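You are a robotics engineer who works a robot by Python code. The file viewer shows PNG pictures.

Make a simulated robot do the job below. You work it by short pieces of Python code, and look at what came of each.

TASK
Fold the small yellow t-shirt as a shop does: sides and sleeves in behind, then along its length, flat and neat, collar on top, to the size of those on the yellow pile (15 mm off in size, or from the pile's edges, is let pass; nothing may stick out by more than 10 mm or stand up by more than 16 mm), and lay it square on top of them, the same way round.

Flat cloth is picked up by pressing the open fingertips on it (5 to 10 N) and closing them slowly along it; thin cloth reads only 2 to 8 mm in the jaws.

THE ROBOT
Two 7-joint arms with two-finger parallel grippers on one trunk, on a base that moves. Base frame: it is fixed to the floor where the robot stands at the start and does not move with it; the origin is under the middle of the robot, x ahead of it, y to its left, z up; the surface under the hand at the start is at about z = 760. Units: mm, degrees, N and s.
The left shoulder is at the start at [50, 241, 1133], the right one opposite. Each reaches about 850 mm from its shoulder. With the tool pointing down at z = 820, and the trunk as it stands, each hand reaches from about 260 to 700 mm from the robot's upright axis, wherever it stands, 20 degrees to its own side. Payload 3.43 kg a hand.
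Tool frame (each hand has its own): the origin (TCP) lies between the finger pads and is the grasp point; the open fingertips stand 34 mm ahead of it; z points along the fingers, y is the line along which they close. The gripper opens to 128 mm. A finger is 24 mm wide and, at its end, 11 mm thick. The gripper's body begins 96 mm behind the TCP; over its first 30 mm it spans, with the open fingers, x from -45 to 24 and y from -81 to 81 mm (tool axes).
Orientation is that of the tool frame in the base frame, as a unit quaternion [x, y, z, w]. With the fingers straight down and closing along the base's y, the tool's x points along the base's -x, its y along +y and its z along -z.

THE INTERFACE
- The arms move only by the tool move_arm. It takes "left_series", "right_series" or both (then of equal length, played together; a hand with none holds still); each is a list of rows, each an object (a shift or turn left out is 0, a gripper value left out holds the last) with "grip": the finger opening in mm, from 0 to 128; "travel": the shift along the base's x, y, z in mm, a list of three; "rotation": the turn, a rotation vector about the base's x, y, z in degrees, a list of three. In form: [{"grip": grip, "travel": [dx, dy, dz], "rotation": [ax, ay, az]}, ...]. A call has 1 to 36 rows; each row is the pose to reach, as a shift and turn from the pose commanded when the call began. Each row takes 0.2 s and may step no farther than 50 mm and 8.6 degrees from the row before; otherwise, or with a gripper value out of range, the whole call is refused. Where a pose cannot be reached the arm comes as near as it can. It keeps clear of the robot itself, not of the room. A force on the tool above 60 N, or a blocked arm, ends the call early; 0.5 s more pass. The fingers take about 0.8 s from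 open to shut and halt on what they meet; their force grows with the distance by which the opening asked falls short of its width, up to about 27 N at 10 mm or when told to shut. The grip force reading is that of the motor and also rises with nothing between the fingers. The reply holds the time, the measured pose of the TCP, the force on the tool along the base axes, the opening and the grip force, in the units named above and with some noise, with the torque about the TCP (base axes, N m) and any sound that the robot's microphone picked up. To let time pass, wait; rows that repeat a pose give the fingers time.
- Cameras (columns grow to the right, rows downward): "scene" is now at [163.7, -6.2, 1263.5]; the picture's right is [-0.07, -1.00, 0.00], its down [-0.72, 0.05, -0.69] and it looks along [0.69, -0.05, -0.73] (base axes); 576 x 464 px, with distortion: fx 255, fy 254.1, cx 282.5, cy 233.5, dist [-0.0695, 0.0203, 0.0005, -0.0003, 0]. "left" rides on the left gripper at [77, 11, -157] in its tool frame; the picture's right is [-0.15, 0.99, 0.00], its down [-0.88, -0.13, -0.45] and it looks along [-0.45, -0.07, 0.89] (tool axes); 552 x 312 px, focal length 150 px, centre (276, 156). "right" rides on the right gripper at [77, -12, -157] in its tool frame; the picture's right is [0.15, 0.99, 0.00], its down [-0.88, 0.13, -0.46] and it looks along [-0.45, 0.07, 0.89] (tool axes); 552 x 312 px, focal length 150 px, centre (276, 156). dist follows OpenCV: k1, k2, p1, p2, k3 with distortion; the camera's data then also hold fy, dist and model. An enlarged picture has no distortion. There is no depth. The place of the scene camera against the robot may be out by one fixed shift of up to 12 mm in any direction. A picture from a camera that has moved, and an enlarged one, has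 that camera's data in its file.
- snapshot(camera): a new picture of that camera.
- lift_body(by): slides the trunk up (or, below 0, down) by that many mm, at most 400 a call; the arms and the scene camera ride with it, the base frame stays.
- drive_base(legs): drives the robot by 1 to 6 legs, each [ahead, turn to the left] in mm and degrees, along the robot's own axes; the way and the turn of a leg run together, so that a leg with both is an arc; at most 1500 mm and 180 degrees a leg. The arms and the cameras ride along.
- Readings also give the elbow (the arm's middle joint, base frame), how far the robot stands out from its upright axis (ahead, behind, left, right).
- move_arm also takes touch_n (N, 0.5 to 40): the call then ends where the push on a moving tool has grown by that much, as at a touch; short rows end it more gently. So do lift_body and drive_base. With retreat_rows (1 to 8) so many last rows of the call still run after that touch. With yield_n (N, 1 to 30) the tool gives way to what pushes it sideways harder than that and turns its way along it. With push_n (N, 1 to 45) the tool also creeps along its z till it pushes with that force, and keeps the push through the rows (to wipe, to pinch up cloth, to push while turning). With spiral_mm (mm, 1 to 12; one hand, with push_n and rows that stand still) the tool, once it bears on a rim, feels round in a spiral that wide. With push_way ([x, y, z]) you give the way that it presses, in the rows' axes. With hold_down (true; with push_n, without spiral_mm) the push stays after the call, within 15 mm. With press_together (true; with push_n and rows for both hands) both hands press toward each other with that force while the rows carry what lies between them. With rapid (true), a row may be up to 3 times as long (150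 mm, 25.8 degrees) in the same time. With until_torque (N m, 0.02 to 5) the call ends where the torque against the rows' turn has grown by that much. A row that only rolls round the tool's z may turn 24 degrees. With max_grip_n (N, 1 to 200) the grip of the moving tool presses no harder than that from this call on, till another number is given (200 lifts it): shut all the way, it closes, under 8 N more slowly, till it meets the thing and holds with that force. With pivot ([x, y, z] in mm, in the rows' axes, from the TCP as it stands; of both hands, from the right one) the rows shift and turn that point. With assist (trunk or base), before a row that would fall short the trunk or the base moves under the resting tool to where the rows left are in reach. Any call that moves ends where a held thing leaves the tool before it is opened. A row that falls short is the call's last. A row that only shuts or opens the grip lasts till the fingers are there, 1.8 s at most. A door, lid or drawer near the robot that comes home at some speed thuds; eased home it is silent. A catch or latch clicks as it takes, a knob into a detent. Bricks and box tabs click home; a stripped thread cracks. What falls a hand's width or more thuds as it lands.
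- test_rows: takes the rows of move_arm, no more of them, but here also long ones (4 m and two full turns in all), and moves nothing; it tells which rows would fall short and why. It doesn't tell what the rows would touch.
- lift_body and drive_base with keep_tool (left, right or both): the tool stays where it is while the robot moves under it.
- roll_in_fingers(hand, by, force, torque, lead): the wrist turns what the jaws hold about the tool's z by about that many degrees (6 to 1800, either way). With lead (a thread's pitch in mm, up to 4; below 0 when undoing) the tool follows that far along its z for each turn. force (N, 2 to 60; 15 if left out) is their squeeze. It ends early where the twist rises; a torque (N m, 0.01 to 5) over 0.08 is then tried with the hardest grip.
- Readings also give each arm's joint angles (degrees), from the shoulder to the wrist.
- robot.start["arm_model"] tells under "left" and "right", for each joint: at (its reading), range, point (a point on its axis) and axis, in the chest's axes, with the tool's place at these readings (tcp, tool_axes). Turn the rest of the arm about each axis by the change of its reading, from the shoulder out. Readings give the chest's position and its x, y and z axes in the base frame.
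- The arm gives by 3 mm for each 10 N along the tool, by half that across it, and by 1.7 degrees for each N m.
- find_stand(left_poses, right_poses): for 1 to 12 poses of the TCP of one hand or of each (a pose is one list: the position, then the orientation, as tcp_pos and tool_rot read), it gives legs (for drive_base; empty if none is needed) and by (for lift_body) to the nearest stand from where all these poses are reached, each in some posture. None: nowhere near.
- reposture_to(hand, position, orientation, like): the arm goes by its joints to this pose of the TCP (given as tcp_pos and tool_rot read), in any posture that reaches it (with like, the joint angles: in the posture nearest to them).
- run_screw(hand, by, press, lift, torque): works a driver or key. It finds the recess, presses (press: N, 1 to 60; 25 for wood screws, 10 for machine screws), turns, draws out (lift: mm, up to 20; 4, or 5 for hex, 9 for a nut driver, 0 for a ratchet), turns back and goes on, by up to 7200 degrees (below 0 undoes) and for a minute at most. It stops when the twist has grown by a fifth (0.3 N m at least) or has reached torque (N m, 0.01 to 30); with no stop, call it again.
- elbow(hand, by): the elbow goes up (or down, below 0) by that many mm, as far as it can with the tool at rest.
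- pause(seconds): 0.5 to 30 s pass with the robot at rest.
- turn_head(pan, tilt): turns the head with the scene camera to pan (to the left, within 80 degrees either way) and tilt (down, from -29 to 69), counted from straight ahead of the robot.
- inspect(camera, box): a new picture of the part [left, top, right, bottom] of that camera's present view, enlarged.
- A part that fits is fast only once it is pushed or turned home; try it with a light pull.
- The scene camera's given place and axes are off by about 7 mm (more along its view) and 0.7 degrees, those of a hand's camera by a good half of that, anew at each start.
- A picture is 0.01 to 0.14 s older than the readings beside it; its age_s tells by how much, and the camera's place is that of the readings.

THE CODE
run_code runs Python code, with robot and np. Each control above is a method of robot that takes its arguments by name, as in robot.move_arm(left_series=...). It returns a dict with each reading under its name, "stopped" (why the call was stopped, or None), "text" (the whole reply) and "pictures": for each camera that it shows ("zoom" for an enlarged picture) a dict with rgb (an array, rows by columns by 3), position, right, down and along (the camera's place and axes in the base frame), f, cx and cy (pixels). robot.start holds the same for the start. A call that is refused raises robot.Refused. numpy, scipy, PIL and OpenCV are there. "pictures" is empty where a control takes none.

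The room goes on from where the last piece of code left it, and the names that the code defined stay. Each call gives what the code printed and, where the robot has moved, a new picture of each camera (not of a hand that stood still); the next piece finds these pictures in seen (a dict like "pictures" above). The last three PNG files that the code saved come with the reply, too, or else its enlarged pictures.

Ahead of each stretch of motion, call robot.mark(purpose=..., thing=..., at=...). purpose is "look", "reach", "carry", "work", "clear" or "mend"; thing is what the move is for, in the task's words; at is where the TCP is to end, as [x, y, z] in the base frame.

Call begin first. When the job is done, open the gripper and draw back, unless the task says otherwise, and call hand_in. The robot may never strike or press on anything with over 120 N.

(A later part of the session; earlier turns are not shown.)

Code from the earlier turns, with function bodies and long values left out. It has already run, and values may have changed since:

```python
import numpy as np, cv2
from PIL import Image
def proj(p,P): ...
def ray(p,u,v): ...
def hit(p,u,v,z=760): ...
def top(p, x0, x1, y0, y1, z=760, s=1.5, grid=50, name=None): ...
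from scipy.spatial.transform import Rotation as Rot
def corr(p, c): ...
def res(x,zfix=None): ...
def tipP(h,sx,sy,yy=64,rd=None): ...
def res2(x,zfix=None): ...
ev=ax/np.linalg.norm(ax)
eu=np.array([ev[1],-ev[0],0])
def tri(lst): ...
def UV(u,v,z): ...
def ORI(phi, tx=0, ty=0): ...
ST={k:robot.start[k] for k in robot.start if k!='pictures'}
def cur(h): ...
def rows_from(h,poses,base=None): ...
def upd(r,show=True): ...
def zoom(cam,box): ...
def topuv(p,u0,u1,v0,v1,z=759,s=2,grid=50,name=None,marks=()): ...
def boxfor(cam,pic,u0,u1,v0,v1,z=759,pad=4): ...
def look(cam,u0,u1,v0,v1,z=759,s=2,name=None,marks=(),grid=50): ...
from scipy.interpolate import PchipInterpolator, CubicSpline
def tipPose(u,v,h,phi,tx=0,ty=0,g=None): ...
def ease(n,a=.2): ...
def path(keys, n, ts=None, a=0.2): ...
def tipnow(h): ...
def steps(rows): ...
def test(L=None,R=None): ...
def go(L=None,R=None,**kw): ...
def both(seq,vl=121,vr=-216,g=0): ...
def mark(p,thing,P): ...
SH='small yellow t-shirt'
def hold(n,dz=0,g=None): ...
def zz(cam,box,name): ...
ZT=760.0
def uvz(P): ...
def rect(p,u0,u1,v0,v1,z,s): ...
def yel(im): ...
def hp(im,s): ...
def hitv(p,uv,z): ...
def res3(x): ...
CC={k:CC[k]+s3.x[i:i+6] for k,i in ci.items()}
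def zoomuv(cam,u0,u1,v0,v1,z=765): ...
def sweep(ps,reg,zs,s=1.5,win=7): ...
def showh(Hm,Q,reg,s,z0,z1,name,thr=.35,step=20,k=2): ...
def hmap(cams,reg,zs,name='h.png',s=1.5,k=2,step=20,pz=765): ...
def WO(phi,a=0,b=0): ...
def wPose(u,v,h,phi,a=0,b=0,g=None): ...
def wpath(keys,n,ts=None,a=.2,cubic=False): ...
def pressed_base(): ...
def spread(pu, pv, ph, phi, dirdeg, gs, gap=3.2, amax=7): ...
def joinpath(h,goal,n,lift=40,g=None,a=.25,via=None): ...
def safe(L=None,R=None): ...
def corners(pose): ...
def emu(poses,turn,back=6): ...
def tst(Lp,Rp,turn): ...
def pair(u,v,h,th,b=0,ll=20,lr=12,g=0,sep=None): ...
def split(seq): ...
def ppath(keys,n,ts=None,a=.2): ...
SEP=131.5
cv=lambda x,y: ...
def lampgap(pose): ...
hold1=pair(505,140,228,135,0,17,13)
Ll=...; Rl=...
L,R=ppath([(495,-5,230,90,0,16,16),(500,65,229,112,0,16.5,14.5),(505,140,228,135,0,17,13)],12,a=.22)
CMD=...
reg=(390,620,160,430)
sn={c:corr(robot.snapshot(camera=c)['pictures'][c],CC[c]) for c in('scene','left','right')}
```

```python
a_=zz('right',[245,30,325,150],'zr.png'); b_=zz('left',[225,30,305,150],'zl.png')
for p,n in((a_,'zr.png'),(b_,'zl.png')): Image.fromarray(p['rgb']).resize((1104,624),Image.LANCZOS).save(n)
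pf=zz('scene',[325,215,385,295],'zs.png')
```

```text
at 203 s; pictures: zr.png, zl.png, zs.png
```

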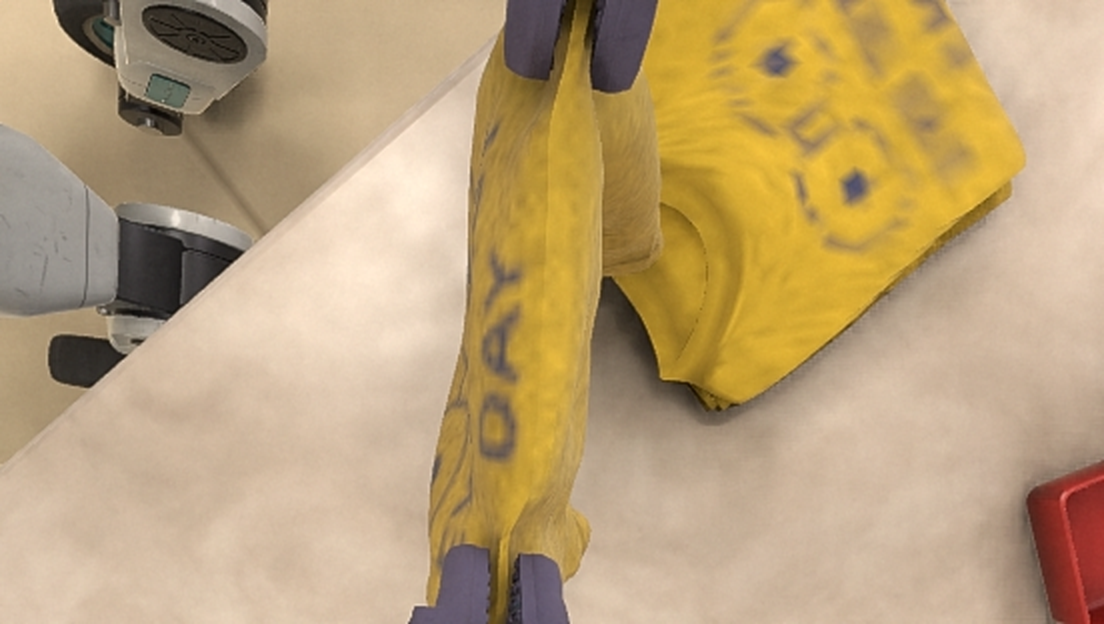

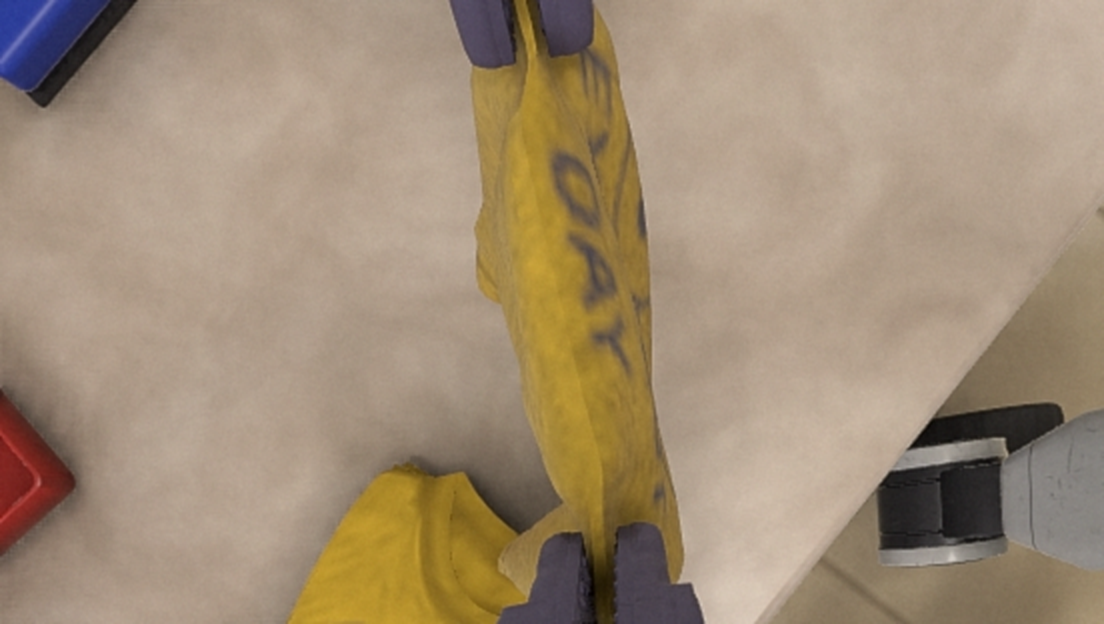

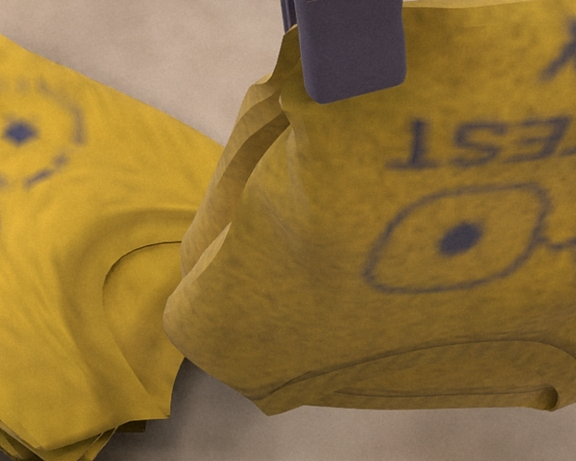

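```python
import inspect as _i
print(tipnow('left'),tipnow('right'))
r=robot.snapshot(camera='scene')
from PIL import Image
Image.fromarray(r['pictures']['scene']['rgb']).resize((1152,928),Image.LANCZOS).save('s.png')
print(r['text'][:1500])
```

```text
[462.83390728 177.23658413 227.04447887] [554.37529873  81.96944812 227.09189833]
taken
at 203 s; pictures: s.png
```

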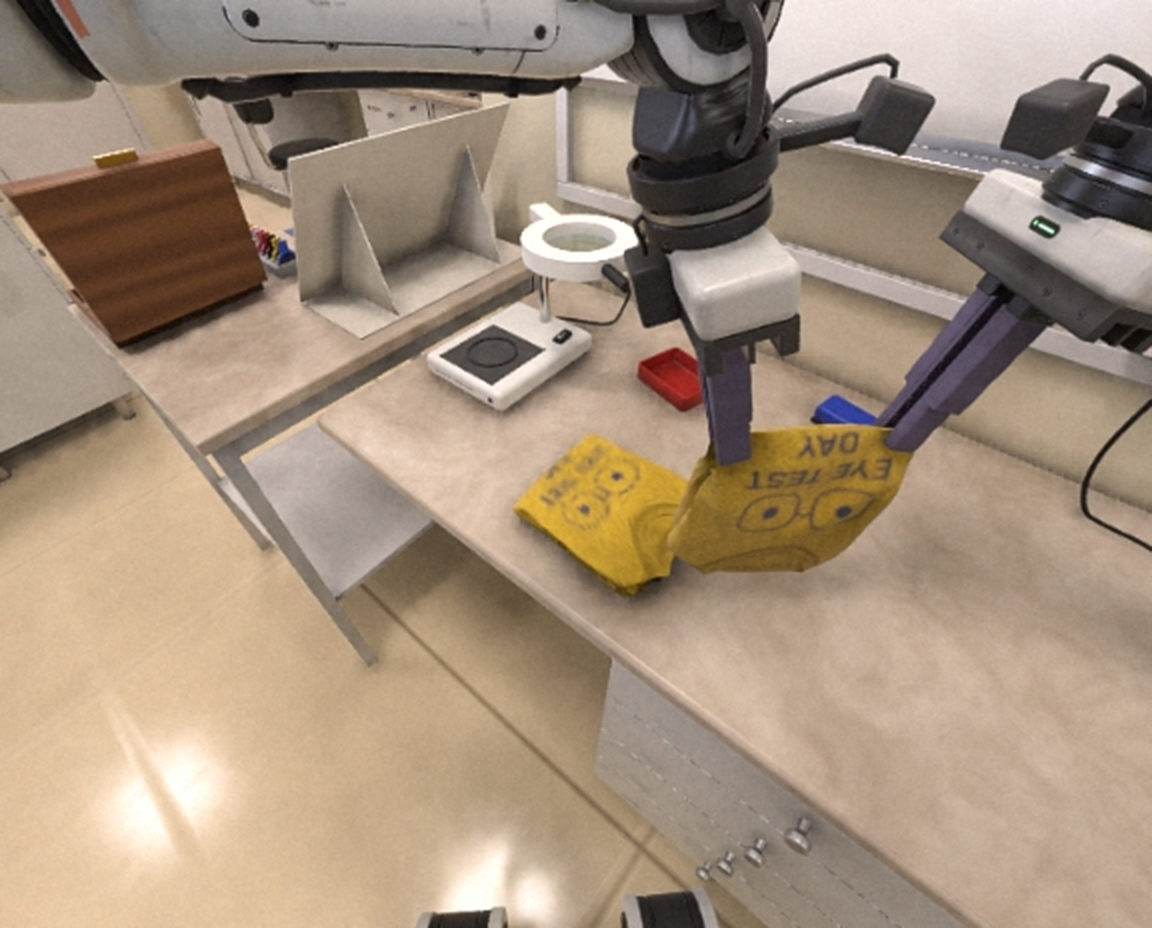

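```python
pl=robot.snapshot(camera='left')['pictures']['left']; pr=robot.snapshot(camera='right')['pictures']['right']
im=np.vstack([pl['rgb'],pr['rgb']])
Image.fromarray(im).resize((1104,1248),Image.LANCZOS).save('lr.png')
ps=zz('scene',[300,190,480,310],'sz.png')
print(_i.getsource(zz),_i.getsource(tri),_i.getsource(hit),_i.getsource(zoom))
```

```text
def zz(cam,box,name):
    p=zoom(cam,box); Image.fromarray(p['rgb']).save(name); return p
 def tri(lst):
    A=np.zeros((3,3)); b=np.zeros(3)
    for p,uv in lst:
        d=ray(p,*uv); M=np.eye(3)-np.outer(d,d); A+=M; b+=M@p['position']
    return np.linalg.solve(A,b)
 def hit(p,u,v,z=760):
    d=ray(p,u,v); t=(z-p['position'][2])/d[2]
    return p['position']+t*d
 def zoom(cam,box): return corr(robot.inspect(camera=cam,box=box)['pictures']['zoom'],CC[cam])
at 203 s; pictures: lr.png, sz.png
```

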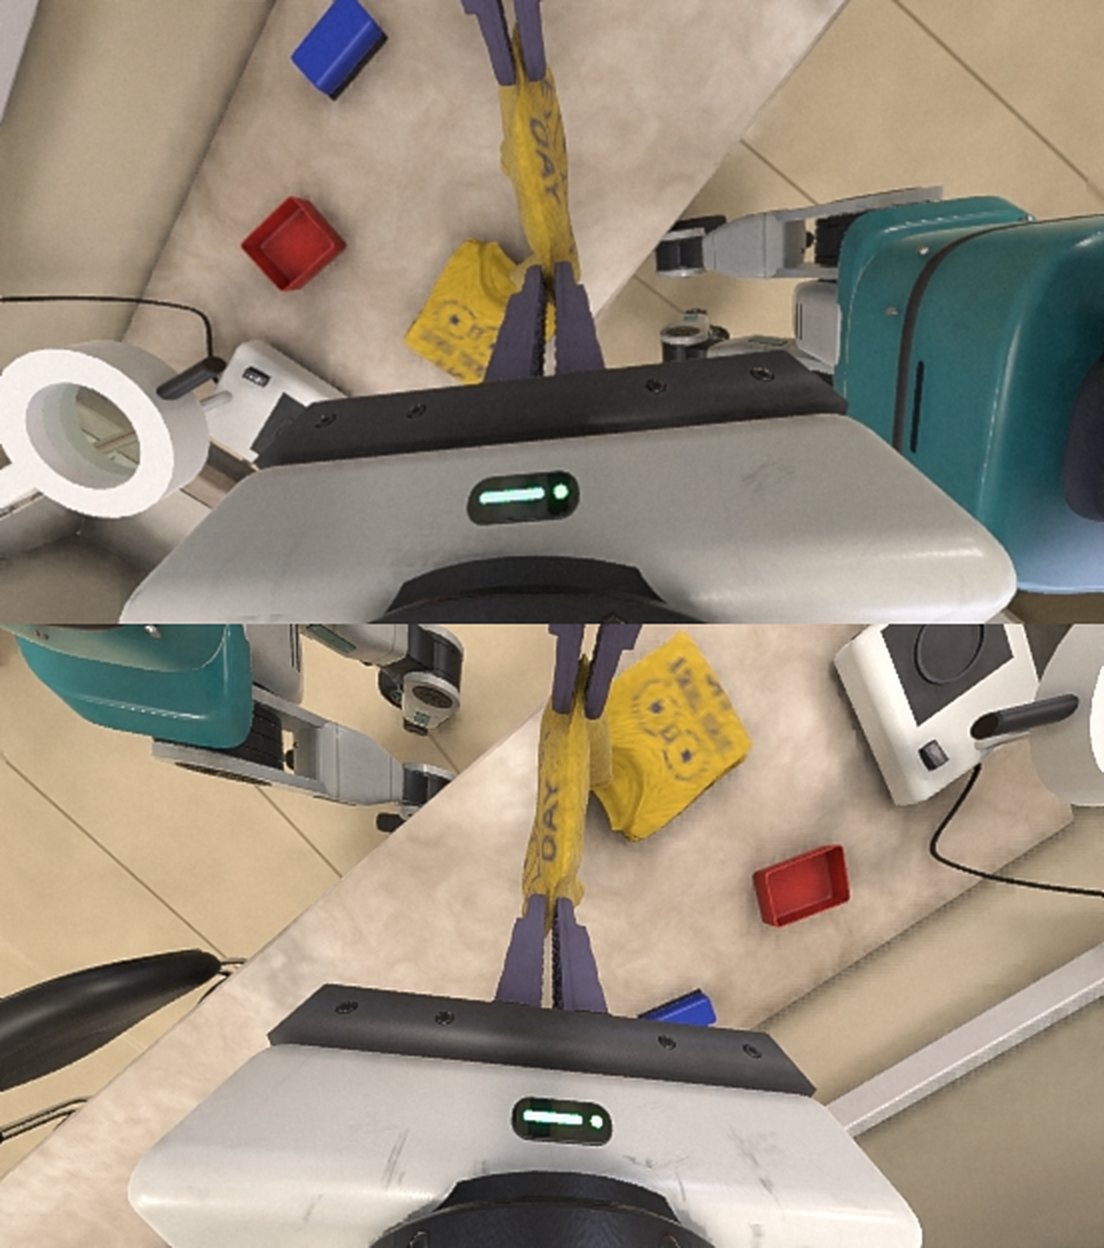

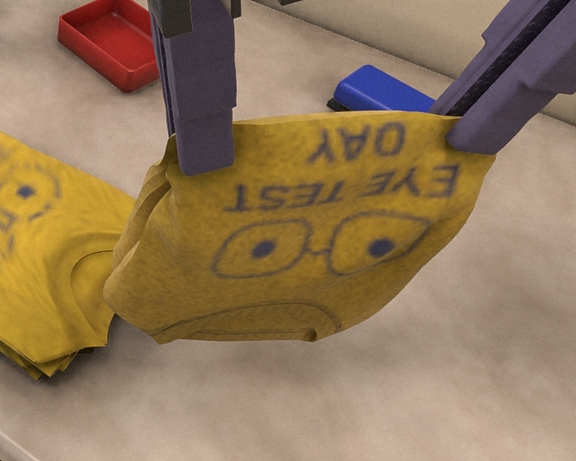

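```python
zl=zz('left',[230,90,310,170],'zl.png'); zr=zz('right',[250,25,330,105],'zr.png')
print(zl['rgb'].shape,zr['rgb'].shape)
Image.fromarray(np.hstack([zl['rgb'],zr['rgb']])).resize((2*2*zl['rgb'].shape[1],2*zl['rgb'].shape[0]),Image.LANCZOS).save('zlr.png')
```

```text
(312, 552, 3) (312, 552, 3)
at 203 s; pictures: zl.png, zr.png
```

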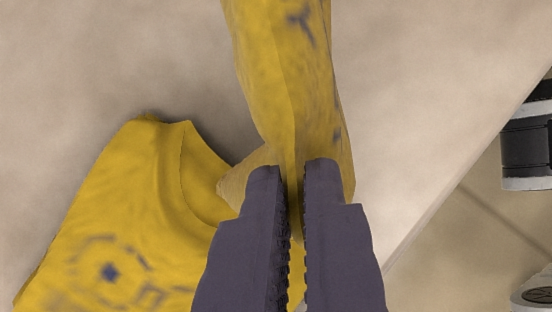

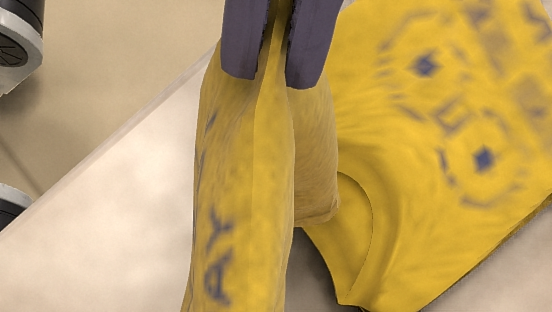

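```python
for a,b in (((217,187),(338,207)),((222,180),(335,218)),((235,168),(297,225))):
    P=tri([(zl,a),(zr,b)]); print(uvz(P).round(1), proj(zl,P)[0].round(0), proj(zr,P)[0].round(0))
print(SEP, ST.keys() if hasattr(ST,'keys') else ST)
for k in [(504,150,172,180,-5,22,8),(504,200,165,180,-8,26,2),(504,260,150,180,-14,30,-6),(504,320,100,180,-20,30,-7),(504,374,50,180,-20,30,-7),(504,390,40,180,-20,30,-7)]:
    pp=pair(*k); print(k,[lampgap(p) for p in pp])
```

```text
[504.8 216.9  71.1] [217. 187.] [338. 207.]
[506.9 214.2  60.9] [220. 180.] [333. 218.]
[500.1 197.7  65.6] [242. 166.] [305. 225.]
131.5 dict_keys(['stopped', 'text', 'time_s', 'left_tcp_pos', 'left_tool_rot', 'left_contact_force', 'left_wrist_torque', 'left_opening', 'left_finger_force', 'left_joint angles', 'left_elbow', 'right_tcp_pos', 'right_tool_rot', 'right_contact_force', 'right_wrist_torque', 'right_opening', 'right_finger_force', 'right_joint angles', 'right_elbow', 'trunk travel left (down, up)', 'robot x, y, heading', 'stands out', 'chest position', 'chest axes', 'head pan, tilt', 'arm_model', 'stops so far', 'stopped in leg 1', "left joints allow a turn about the tool's z of", "right joints allow a turn about the tool's z of", 'left_mean force', 'right_mean force', 'left hand out of reach, approached as far as the arm can', 'right hand out of reach, approached as far as the arm can'])
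(504, 150, 172, 180, -5, 22, 8) [292.0, 178.0]
(504, 200, 165, 180, -8, 26, 2) [278.0, 146.0]
(504, 260, 150, 180, -14, 30, -6) [262.0, 120.0]
(504, 320, 100, 180, -20, 30, -7) [240.0, 68.0]
(504, 374, 50, 180, -20, 30, -7) [202.0, 31.0]
(504, 390, 40, 180, -20, 30, -7) [193.0, 21.0]
at 203 s; pictures: none, as the robot has not moved
```

```python
keys=[(508.6,129.6,227,133.9,0,17,13),(505,112,190,166,0,19,11),(504,120,169,180,-2,20,9),(504,200,163,180,-8,23,4),(504,260,146,180,-14,27,-2),(504,312,106,180,-18,29,-5),(504,340,80,180,-20,30,-6)]
L,R=ppath(keys,36,ts=[0,7,12,20,26,32,36],a=.12)
print([lampgap(p) for p in R[::5]], lampgap(R[-1]))
ok=safe(L,R)
print(np.round(uvz(L[0][0]),1),np.round(uvz(cur('left')[0]),1))
```

```text
[281.0, 248.0, 204.0, 174.0, 136.0, 104.0, 63.0, 48.0] 48.0
[(13.6, 5.5), (13.5, 5.5)] ok
[455.1 182.4 258.5] [456.2 184.5 259.6]
at 203 s; pictures: scene
```

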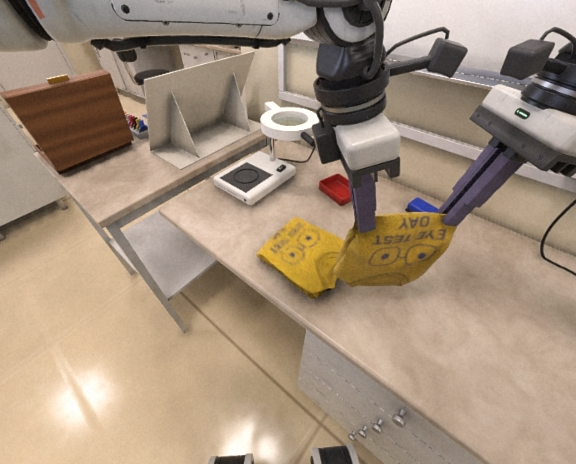

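```python
keys=[(508.6,129.6,227,133.9,0,17,13),(505,112,190,166,0,19,11),(504,120,169,180,-2,20,9),(504,200,163,180,-8,23,4),(504,240,154,180,-12,26,0)]
L,R=ppath(keys,26,ts=[0,7,12,20,24],a=.15)
if safe(L,R):
    mark('carry','folded yellow t-shirt',L[-1][0])
    r=go(L,R)
    ps=zz('scene',[230,170,400,320],'sz.png')
```

```text
[(12.9, 5.2), (12.9, 5.2)] ok
t 209.2 stopped: None
left uvz [423.8 233.4 944.1] F [ 2.  -1.4  2.1] open 7.0 ff 9.7 q [116.7, 2.3, -109.4, 106.1, -98.5, 63.5, 67.2]
right uvz [569.1 233.  947.5] F [-0.9 -2.4 -1.4] open 5.9 ff 6.2 q [91.0, 40.6, -82.6, 90.1, -89.7, 86.1, -87.0]
["left joints allow a turn about the tool's z of: [240.0, -130.0]", "right joints allow a turn about the tool's z of: [260.0, -80.0]"]
tips [438.4 240.4 154.2] [569.1 240.1 154.2]
at 209 s; pictures: scene, right, left, sz.png
```

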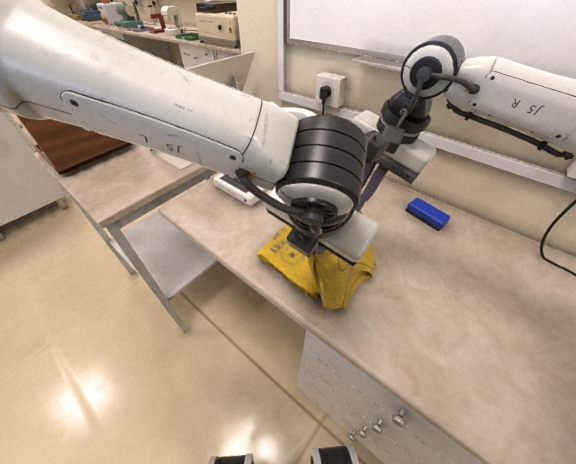

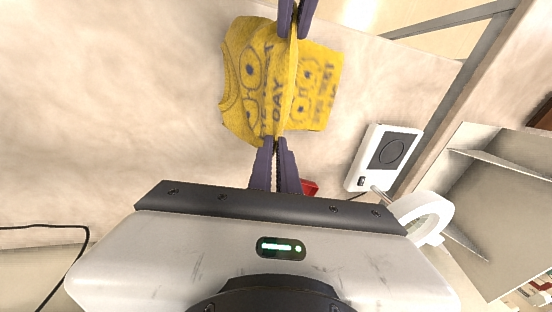

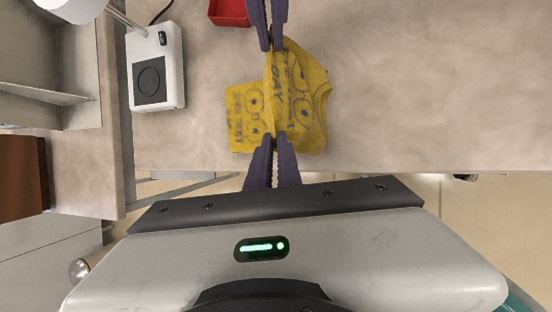

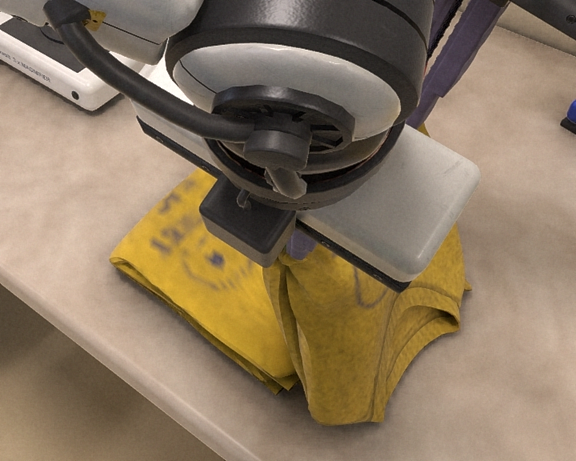

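```python
zl=zz('left',[200,20,360,170],'zl.png'); zr=zz('right',[200,0,360,160],'zr.png'); ps=zz('scene',[285,235,365,315],'sz.png')
Image.fromarray(np.vstack([zl['rgb'],zr['rgb']])).resize((1104,1248),Image.LANCZOS).save('zlr.png')
```

```text
at 209 s; pictures: zr.png, sz.png, zlr.png
```

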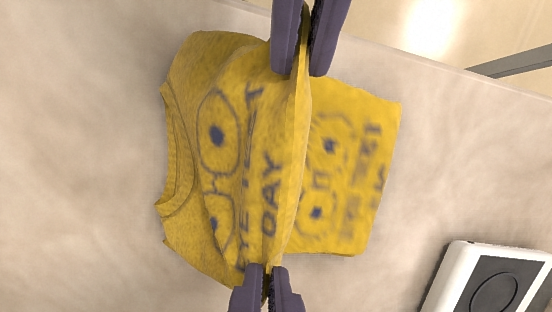

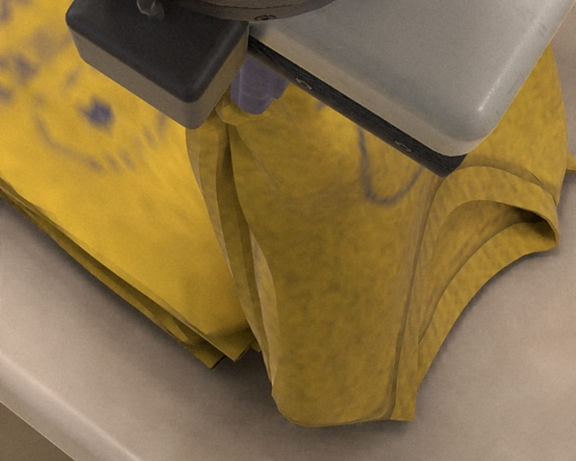

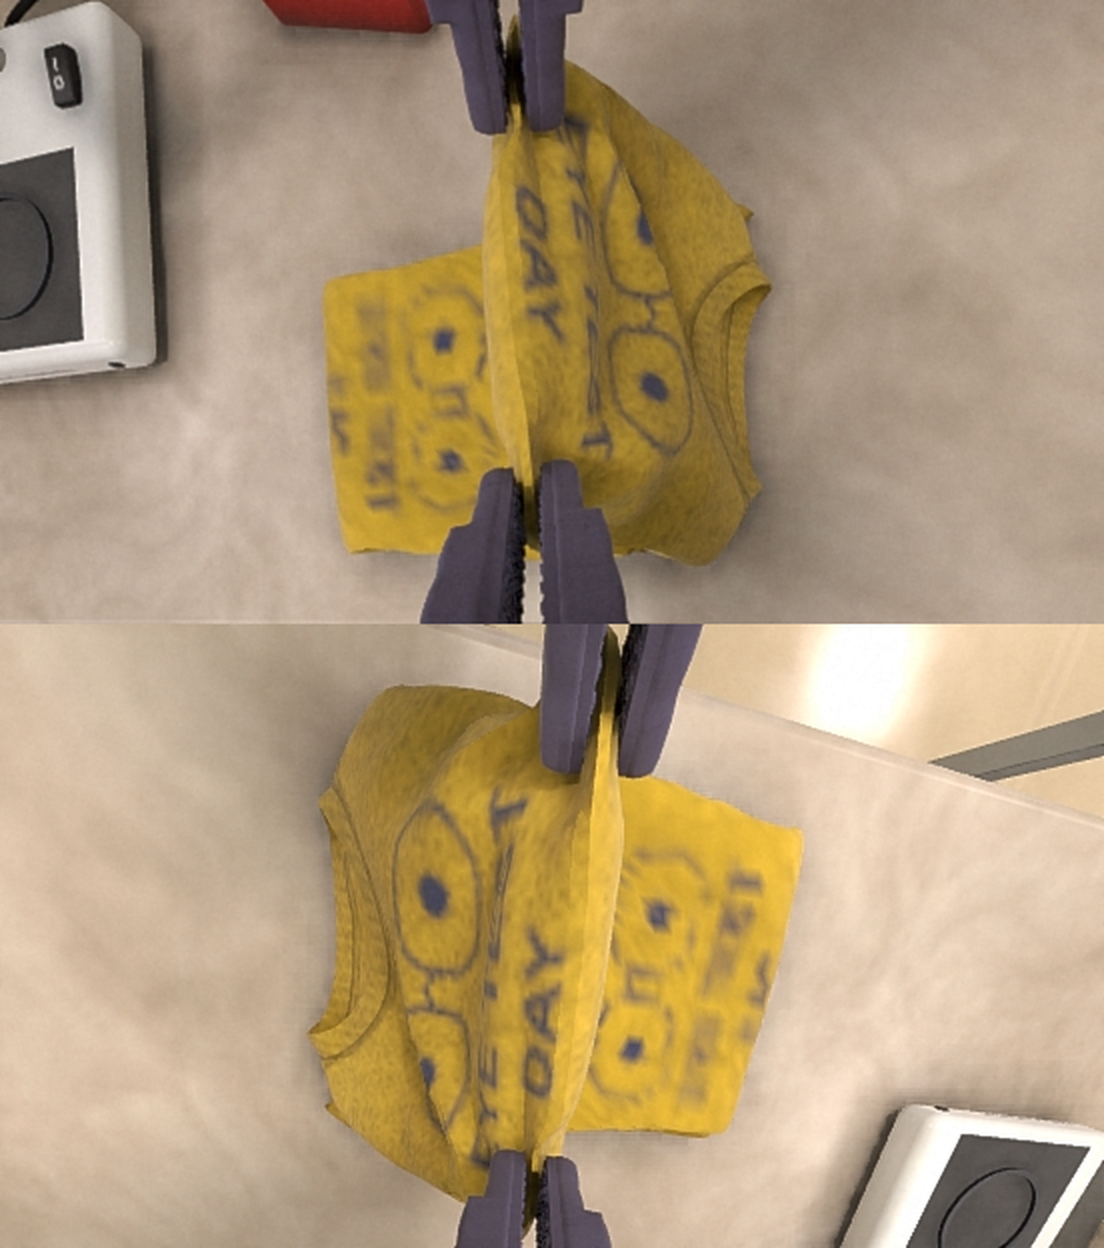

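```python
a=topuv(zl,380,640,130,430,z=786,s=2,grid=20); b=topuv(zr,380,640,130,430,z=786,s=2,grid=20)
Image.fromarray(np.hstack([a,b])).save('t.png')
for n,a_,b_ in (('far fold corner',(163,141),(365,255)),('near fold corner',(175,275),(400,103)),('neck near',(381,246),(160,89)),('neck far',(385,144),(155,204)),('hem far?',(376,107),(163,241))):
    P=tri([(zl,a_),(zr,b_)]); print(n,uvz(P).round(1), proj(zl,P)[0].round(0), proj(zr,P)[0].round(0))
```

```text
far fold corner [578.9 391.2  33.3] [161. 141.] [364. 255.]
near fold corner [425.1 381.8  33.3] [175. 275.] [401. 103.]
neck near [448.1 154.1  -9.3] [380. 246.] [159.  89.]
neck far [550.3 149.4   9.9] [385. 144.] [155. 204.]
hem far? [589.3 156.7   8.6] [376. 107.] [163. 241.]
at 209 s; pictures: t.png
```

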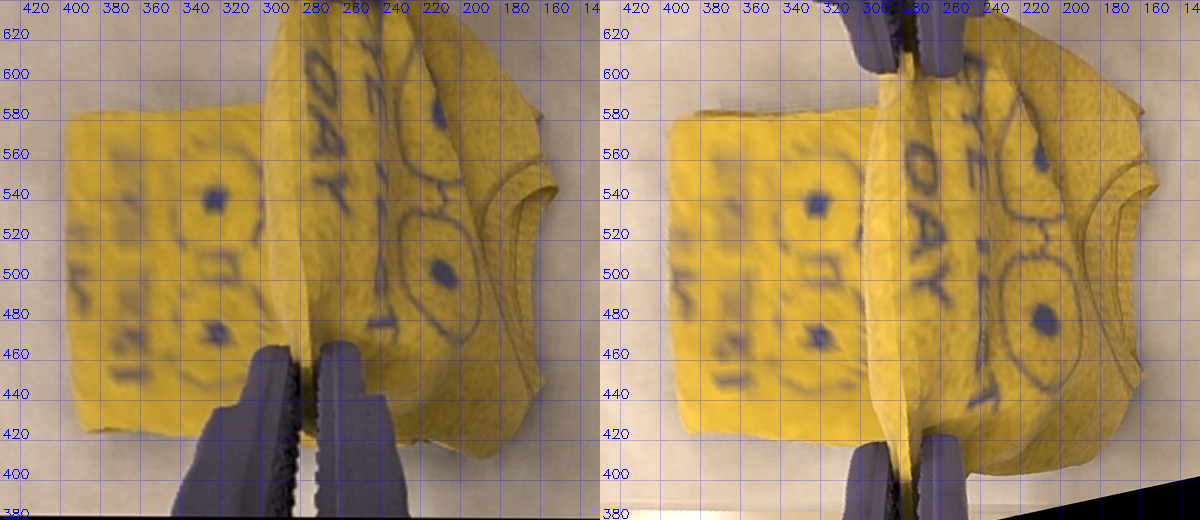

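```python
keys=[(504,240,154,180,-12,26,0),(505,275,136,180,-15,27.5,-2.5),(505.5,315,103,180,-18,29,-5),(505.5,350,70,180,-20,30,-6)]
L,R=ppath(keys,13,a=.2)
print(lampgap(R[-1]))
if safe(L,R):
    mark('carry','folded yellow t-shirt',L[-1][0])
    r=go(L,R)
    zl=zoomuv('left',400,610,160,420,790); zr=zoomuv('right',400,610,160,420,790); zs_=zoomuv('scene',400,610,160,420,790)
    a=topuv(zl,380,640,130,430,z=793,s=2,grid=20); b=topuv(zr,380,640,130,430,z=793,s=2,grid=20)
    Image.fromarray(np.hstack([a,b])).save('t.png'); Image.fromarray(zs_['rgb']).resize((1152,928),Image.LANCZOS).save('sz.png')
```

```text
41.0
[(13.3, 1.1), (13.2, 1.3)] ok
t 212.3 stopped: None
left uvz [423.8 338.4 857.7] F [ 1.5 -2.5  3.3] open 7.0 ff 9.8 q [109.2, 7.0, -124.6, 105.8, -120.4, 57.7, 75.4]
right uvz [568.1 338.9 862.1] F [-0.3 -1.1  0.9] open 6.3 ff 6.2 q [82.7, 26.7, -86.7, 77.4, -103.7, 69.3, -85.6]
["left joints allow a turn about the tool's z of: [260.0, -140.0]", "right joints allow a turn about the tool's z of: [290.0, -80.0]"]
tips [439.7 350.1  70. ] [571.4 350.4  70.3]
at 212 s; pictures: scene, right, left, t.png, sz.png
```

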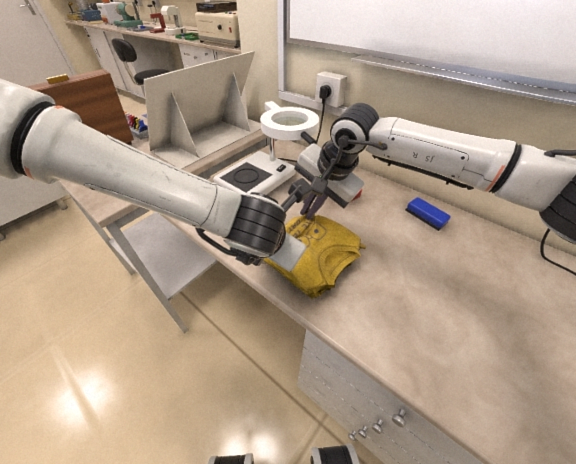

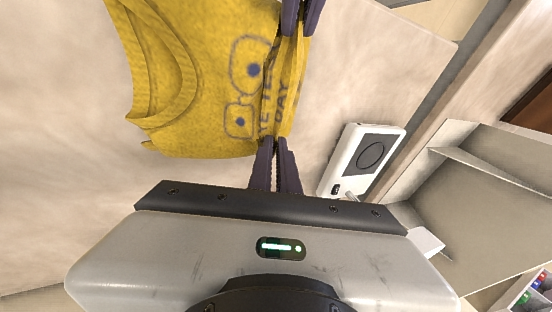

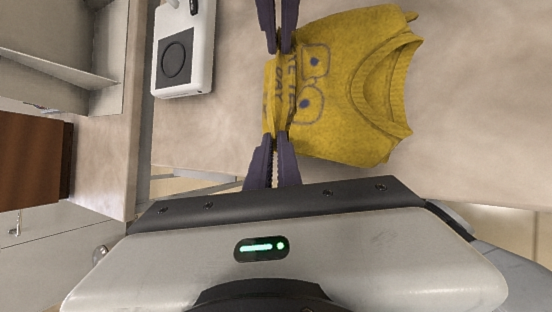

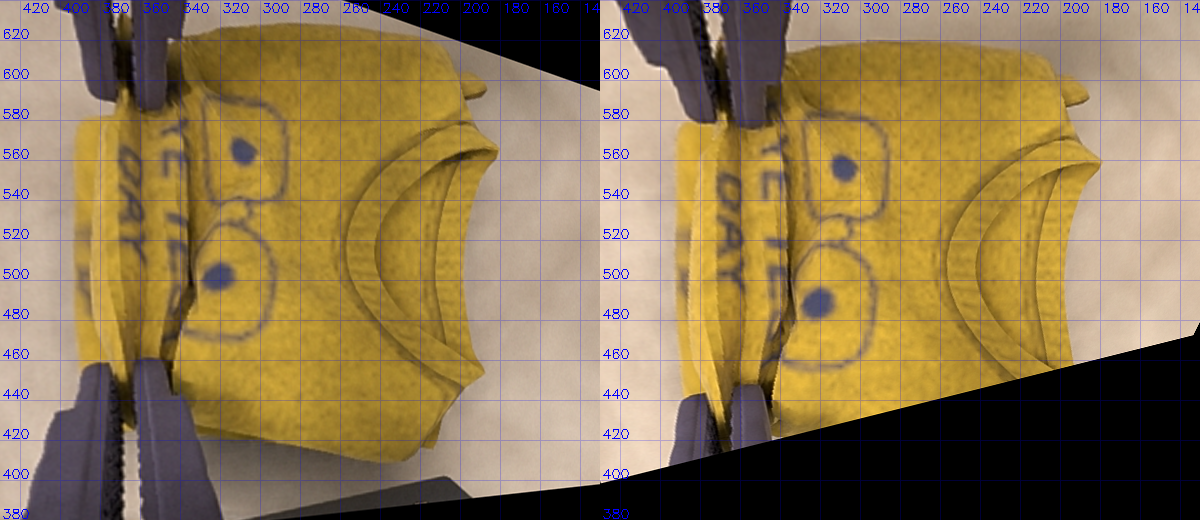

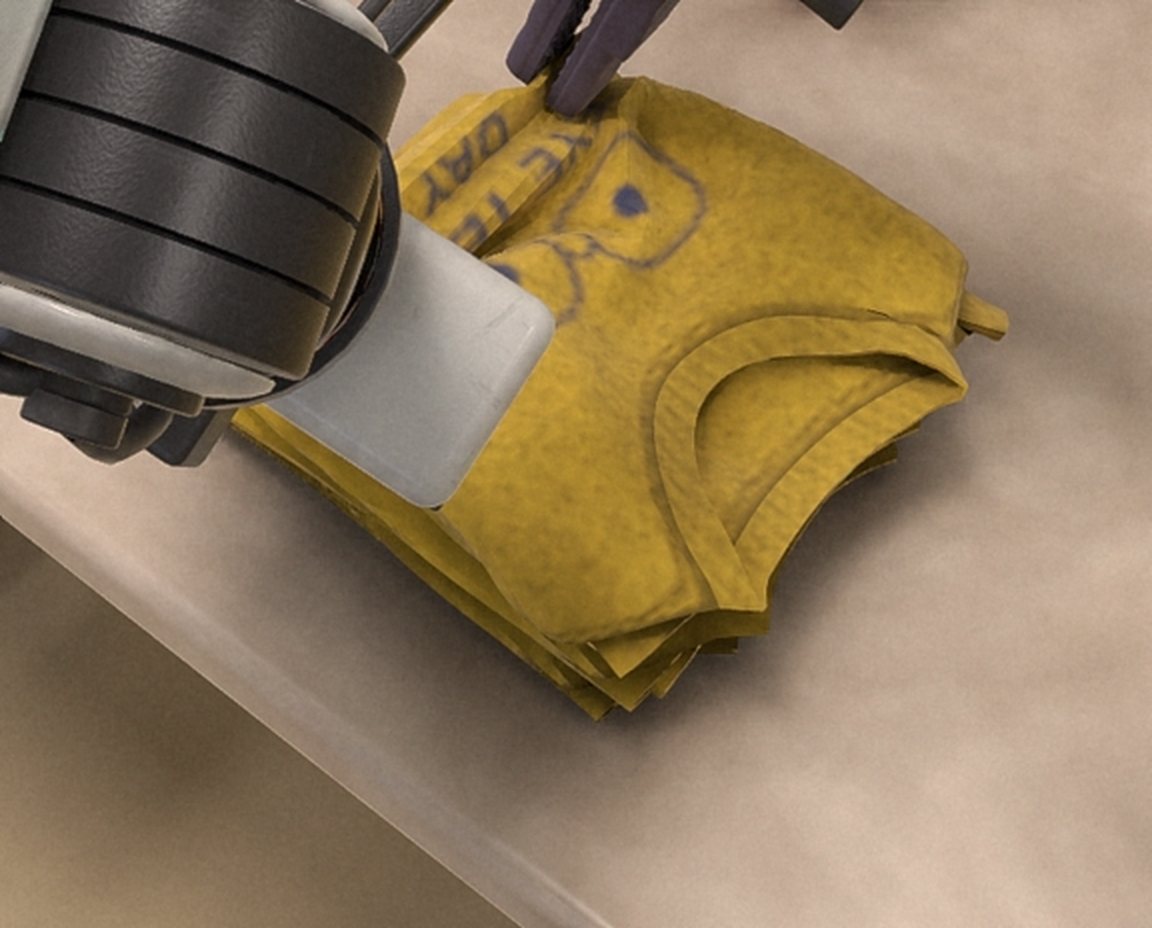

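```python
reg=(395,630,165,400)
ps,Hm,Q=hmap(['left','right','scene'],reg,np.arange(765,850,1.5),name='h.png',s=1.5,k=3,step=15,pz=800)
for n,p in zip(('l','r','s'),ps): Image.fromarray(p['rgb']).resize((p['rgb'].shape[1]*2,p['rgb'].shape[0]*2),Image.LANCZOS).save(n+'.png') if n!='s' else None
```

```text
at 212 s; pictures: h.png, l.png, r.png
```

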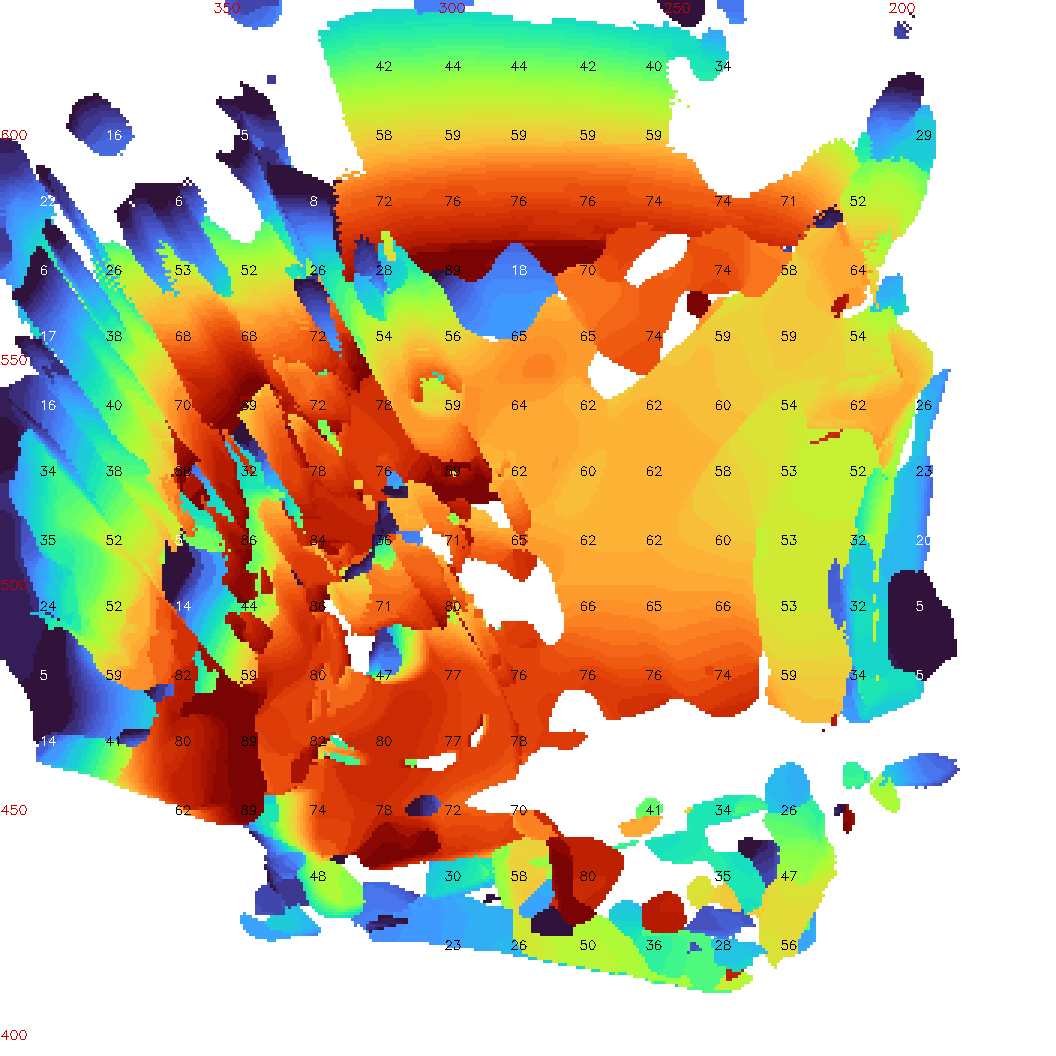

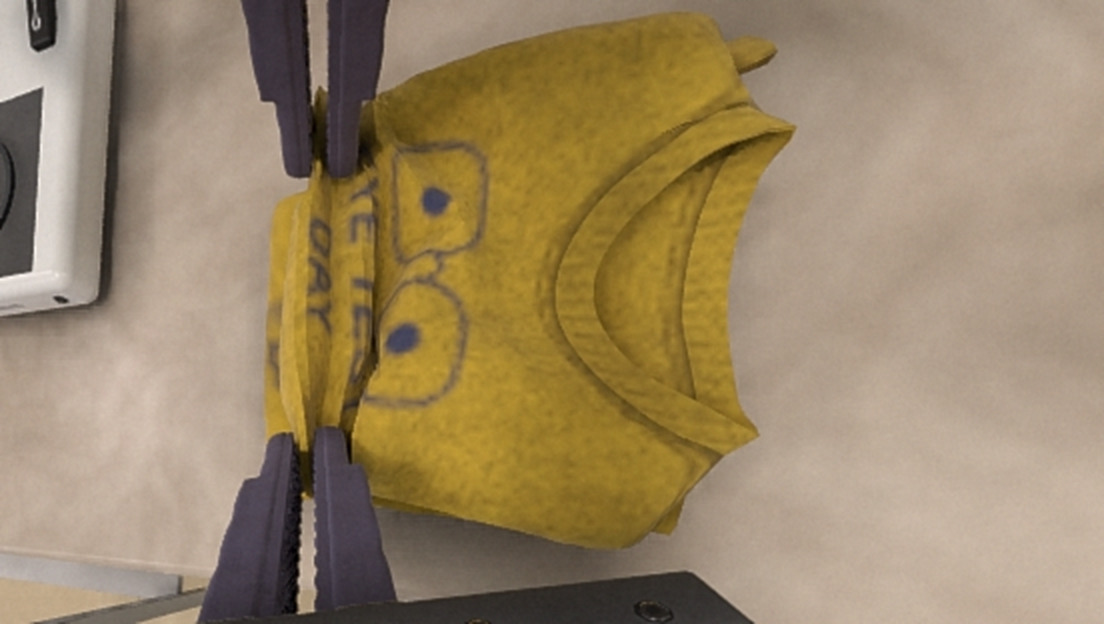

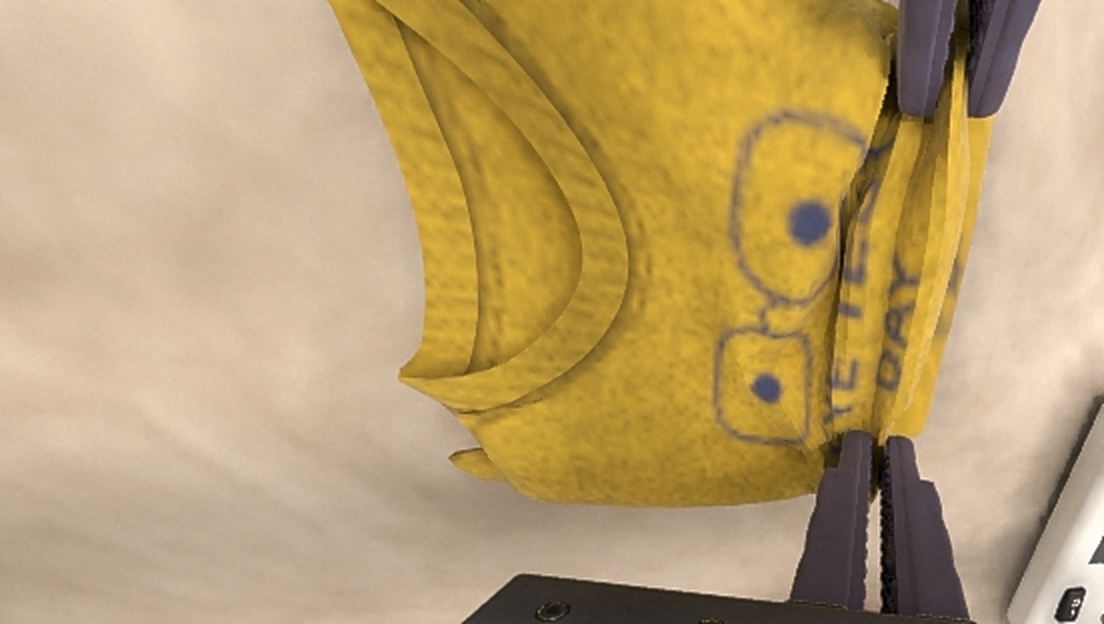

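```python
pl,pr,psn=ps
H2=lambda a:(a[0]/2,a[1]/2)
pts={'far neck':[(pl,(795,127)),(pr,(400,375)),(psn,(967,388))],'near neck':[(pl,(758,434)),(psn,(765,608))],'far hem':[(pl,(776,48)),(pr,(449,459)),(psn,(1007,322))],
'near hem':[(pl,(672,533)),(psn,(620,676))],'far eye':[(pl,(435,201)),(pr,(767,388)),(psn,(628,200))],'near eye':[(pl,(402,338)),(pr,(810,222))],
'far shoulder':[(pl,(712,17)),(pr,(525,497)),(psn,(966,260))],'near shoulder':[(pl,(630,546)),(psn,(560,640))],'far hump corner':[(pl,(378,97)),(psn,(640,78))],'collar front':[(pl,(556,285)),(pr,(628,250))]}
for n,l in pts.items():
    P=tri([(p,H2(a)) for p,a in l]); print(n,uvz(P).round(1),[ (proj(p,P)[0]*2-a).round(0) for p,a in l])
```

```text
far neck [551.1 188.8  58.2] [array([ 6., -8.]), array([-7., 11.]), array([-17.,  11.])]
near neck [451.4 195.4  59.1] [array([ 7., -6.]), array([-8.,  3.])]
far hem [584.9 191.8  52.8] [array([  9., -15.]), array([-4., 10.]), array([-19.,  16.])]
near hem [416.6 216.   48.8] [array([ 2., -1.]), array([-3.,  0.])]
far eye [537.3 300.   79.5] [array([  2., -10.]), array([-3., -1.]), array([-10.,   5.])]
near eye [484.5 311.1  78.8] [array([-1.,  0.]), array([-1., -0.])]
far shoulder [599.7 212.1  55.2] [array([  2., -13.]), array([-6.,  7.]), array([-14.,  14.])]
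near shoulder [410.8 231.4  58.7] [array([-0.,  0.]), array([ 0., -0.])]
far hump corner [568.8 318.4  96.1] [array([  3., -15.]), array([-10.,   8.])]
collar front [500.3 259.8  72.5] [array([-2.,  1.]), array([-3., -0.])]
at 212 s; pictures: none, as the robot has not moved
```

```python
def WO2(phi,a=0,b=0): return Rot.from_rotvec(eu*np.radians(b))*Rot.from_rotvec(-ev*np.radians(a))*ORI(phi)
def w2(u,v,h,phi,a,b,g=0):
    R=WO2(phi,a,b); return (UV(u,v,ZT+h)-R.apply([0,0,34.]),R,g)
for a in (-6,0,6,12,18,24):
    print(a,[(b,lampgap(w2(571,376,48,0,a,-b))) for b in (-20,-10,0,10,20,30,40,50,60,70)])
print(uvz(cur('right')[0]), (cur('right')[1]*w2(571,350,70,0,6,20)[1].inv()).magnitude()*57.3,(cur('left')[1]*w2(440,350,70,180,30,20)[1].inv()).magnitude()*57.3)
print(ST['chest position'],ST['robot x, y, heading'],uvz(np.array(ST['right_elbow'])),uvz(np.array(ST['left_elbow'])),ST['stands out'],ST['trunk travel left (down, up)'])
pz=zz('scene',[230,90,370,210],'lamp.png')
```

```text
-6 [(-20, 5.0), (-10, 0.0), (0, 0.0), (10, 0.0), (20, 0.0), (30, 0.0), (40, 0.0), (50, 0.0), (60, 0.0), (70, 0.0)]
0 [(-20, 15.0), (-10, 0.0), (0, 0.0), (10, 0.0), (20, 0.0), (30, 0.0), (40, 0.0), (50, 0.0), (60, 0.0), (70, 0.0)]
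6 [(-20, 25.0), (-10, 9.0), (0, 2.0), (10, 0.0), (20, 3.0), (30, 3.0), (40, 3.0), (50, 2.0), (60, 0.0), (70, 0.0)]
12 [(-20, 36.0), (-10, 21.0), (0, 15.0), (10, 17.0), (20, 18.0), (30, 20.0), (40, 21.0), (50, 19.0), (60, 17.0), (70, 15.0)]
18 [(-20, 48.0), (-10, 34.0), (0, 27.0), (10, 35.0), (20, 36.0), (30, 37.0), (40, 38.0), (50, 37.0), (60, 33.0), (70, 28.0)]
24 [(-20, 60.0), (-10, 48.0), (0, 41.0), (10, 47.0), (20, 53.0), (30, 55.0), (40, 54.0), (50, 51.0), (60, 46.0), (70, 42.0)]
[568.1 338.9 102.1] 1.8368637716835945 10.099802904860232
[54.2, 3.6, 1127.5] [50.4, 7.8, 54.3] [545.1 -41.6 332. ] [125.7 421.8 458. ] [640.0, 280.0, 330.0, 430.0] [-299.0, 102.0]
at 212 s; pictures: lamp.png
```

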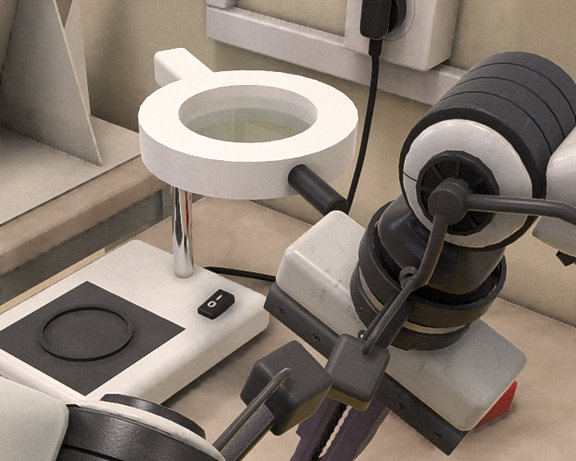

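```python
def p2(u,v,h,b,al,ar,g=0,bl=None,sep=None):
    sep=sep or SEP
    return [w2(u-sep/2,v,h,180,al,-(b if bl is None else bl),g),w2(u+sep/2,v,h,0,ar,-b,g)]
def p2path(keys,n,ts=None,a=.2):
    K=np.array(keys,float)
    if ts is None: ts=np.arange(len(K))
    ts=np.array(ts,float); f=PchipInterpolator(ts/ts[-1],K)
    return split([p2(*f(s)) for s in ease(n,a)])
def eul(R,phi):
    M=Rot.from_matrix(np.array([eu,ev,[0,0,1.]]))
    return (M*R*ORI(phi).inv()*M.inv()).as_euler('XYZ',degrees=True).round(1)
print(eul(cur('left')[1],180),eul(cur('right')[1],0))
for bb in (20,30,45,60):
    L,R=p2path([(505.5,350,70,-22,29,6),(505.5,362,66,0,34,12),(505.5,376,52,bb,36,13)],20,ts=[0,22,22+bb])
    print(bb,min(lampgap(p) for p in R)); safe(L,R)
```

```text
[ 22.8 -27.9  10.9] [19.9 -5.6  1.8]
20 13.0
[(4.0, 10.7), (4.2, 2.8)] right hand would fall short: row 15, 16, 17, 18, 19, 20 (row 15: the arm is stretched; short by 6.0 mm and 4.0 degrees; no clear posture reaches the last pose from here; it does with the base 200.0 mm ahead and 0.0 to the left and the trunk moved by -300.0; it does with the tool turned by [28.0, 8.0, 6.0] degrees about the base axes; with assist the robot looks for a place from which the rows are in reach)
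30 13.0
[(3.8, 10.7), (4.1, 3.4)] right hand would fall short: row 13, 14, 15, 16, 17, 18, 19, 20 (row 13: the arm is stretched; short by 8.0 mm and 5.0 degrees; no clear posture reaches the last pose from here; it does with the base 300.0 mm ahead and 0.0 to the left and the trunk moved by -300.0; with assist the robot looks for a place from which the rows are in reach)
45 13.0
[(4.6, 10.6), (4.8, 4.4)] right hand would fall short: row 10, 11, 12, 13, 14, 15, 16, 17, 18, 19, 20 (row 10: the arm is stretched; short by 3.0 mm and 3.0 degrees; no clear posture reaches the last pose from here; it does with the base 450.0 mm ahead and 0.0 to the left; with assist the robot looks for a place from which the rows are in reach)
60 13.0
[(5.5, 10.6), (5.8, 5.3)] right hand would fall short: row 9, 10, 11, 12, 13, 14, 15, 16, 17, 18, 19, 20 (row 9: the arm is stretched; short by 6.0 mm and 5.0 degrees; no clear posture reaches the last pose from here; with assist the robot looks for a place from which the rows are in reach)
at 212 s; pictures: scene
```

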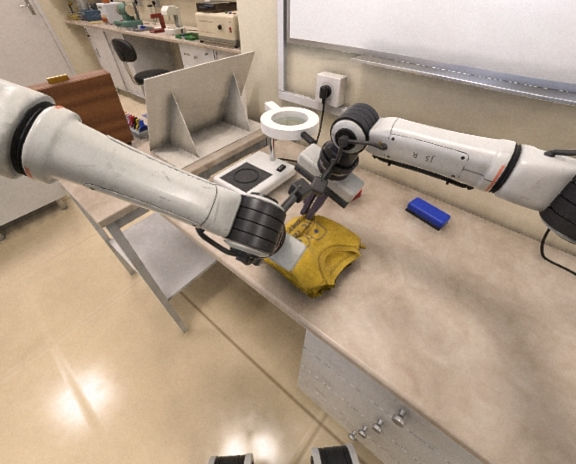

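```python
a=zz('left',[255,35,345,160],'a.png'); b=zz('right',[215,25,315,165],'b.png'); c=zz('scene',[285,200,355,256],'c.png')
Image.fromarray(np.vstack([a['rgb'],b['rgb']])).resize((1380,1560),Image.LANCZOS).save('ab.png')
Image.fromarray(c['rgb']).resize((1152,928),Image.LANCZOS).save('c.png')
reg=(440,570,280,390)
Hm,Q=sweep([a,b],reg,np.arange(790,870,1.),2.5,win=4); showh(Hm,Q,reg,2.5,790,870,'h.png',k=3,step=8,thr=.5)
```

```text
at 212 s; pictures: ab.png, c.png, h.png
```

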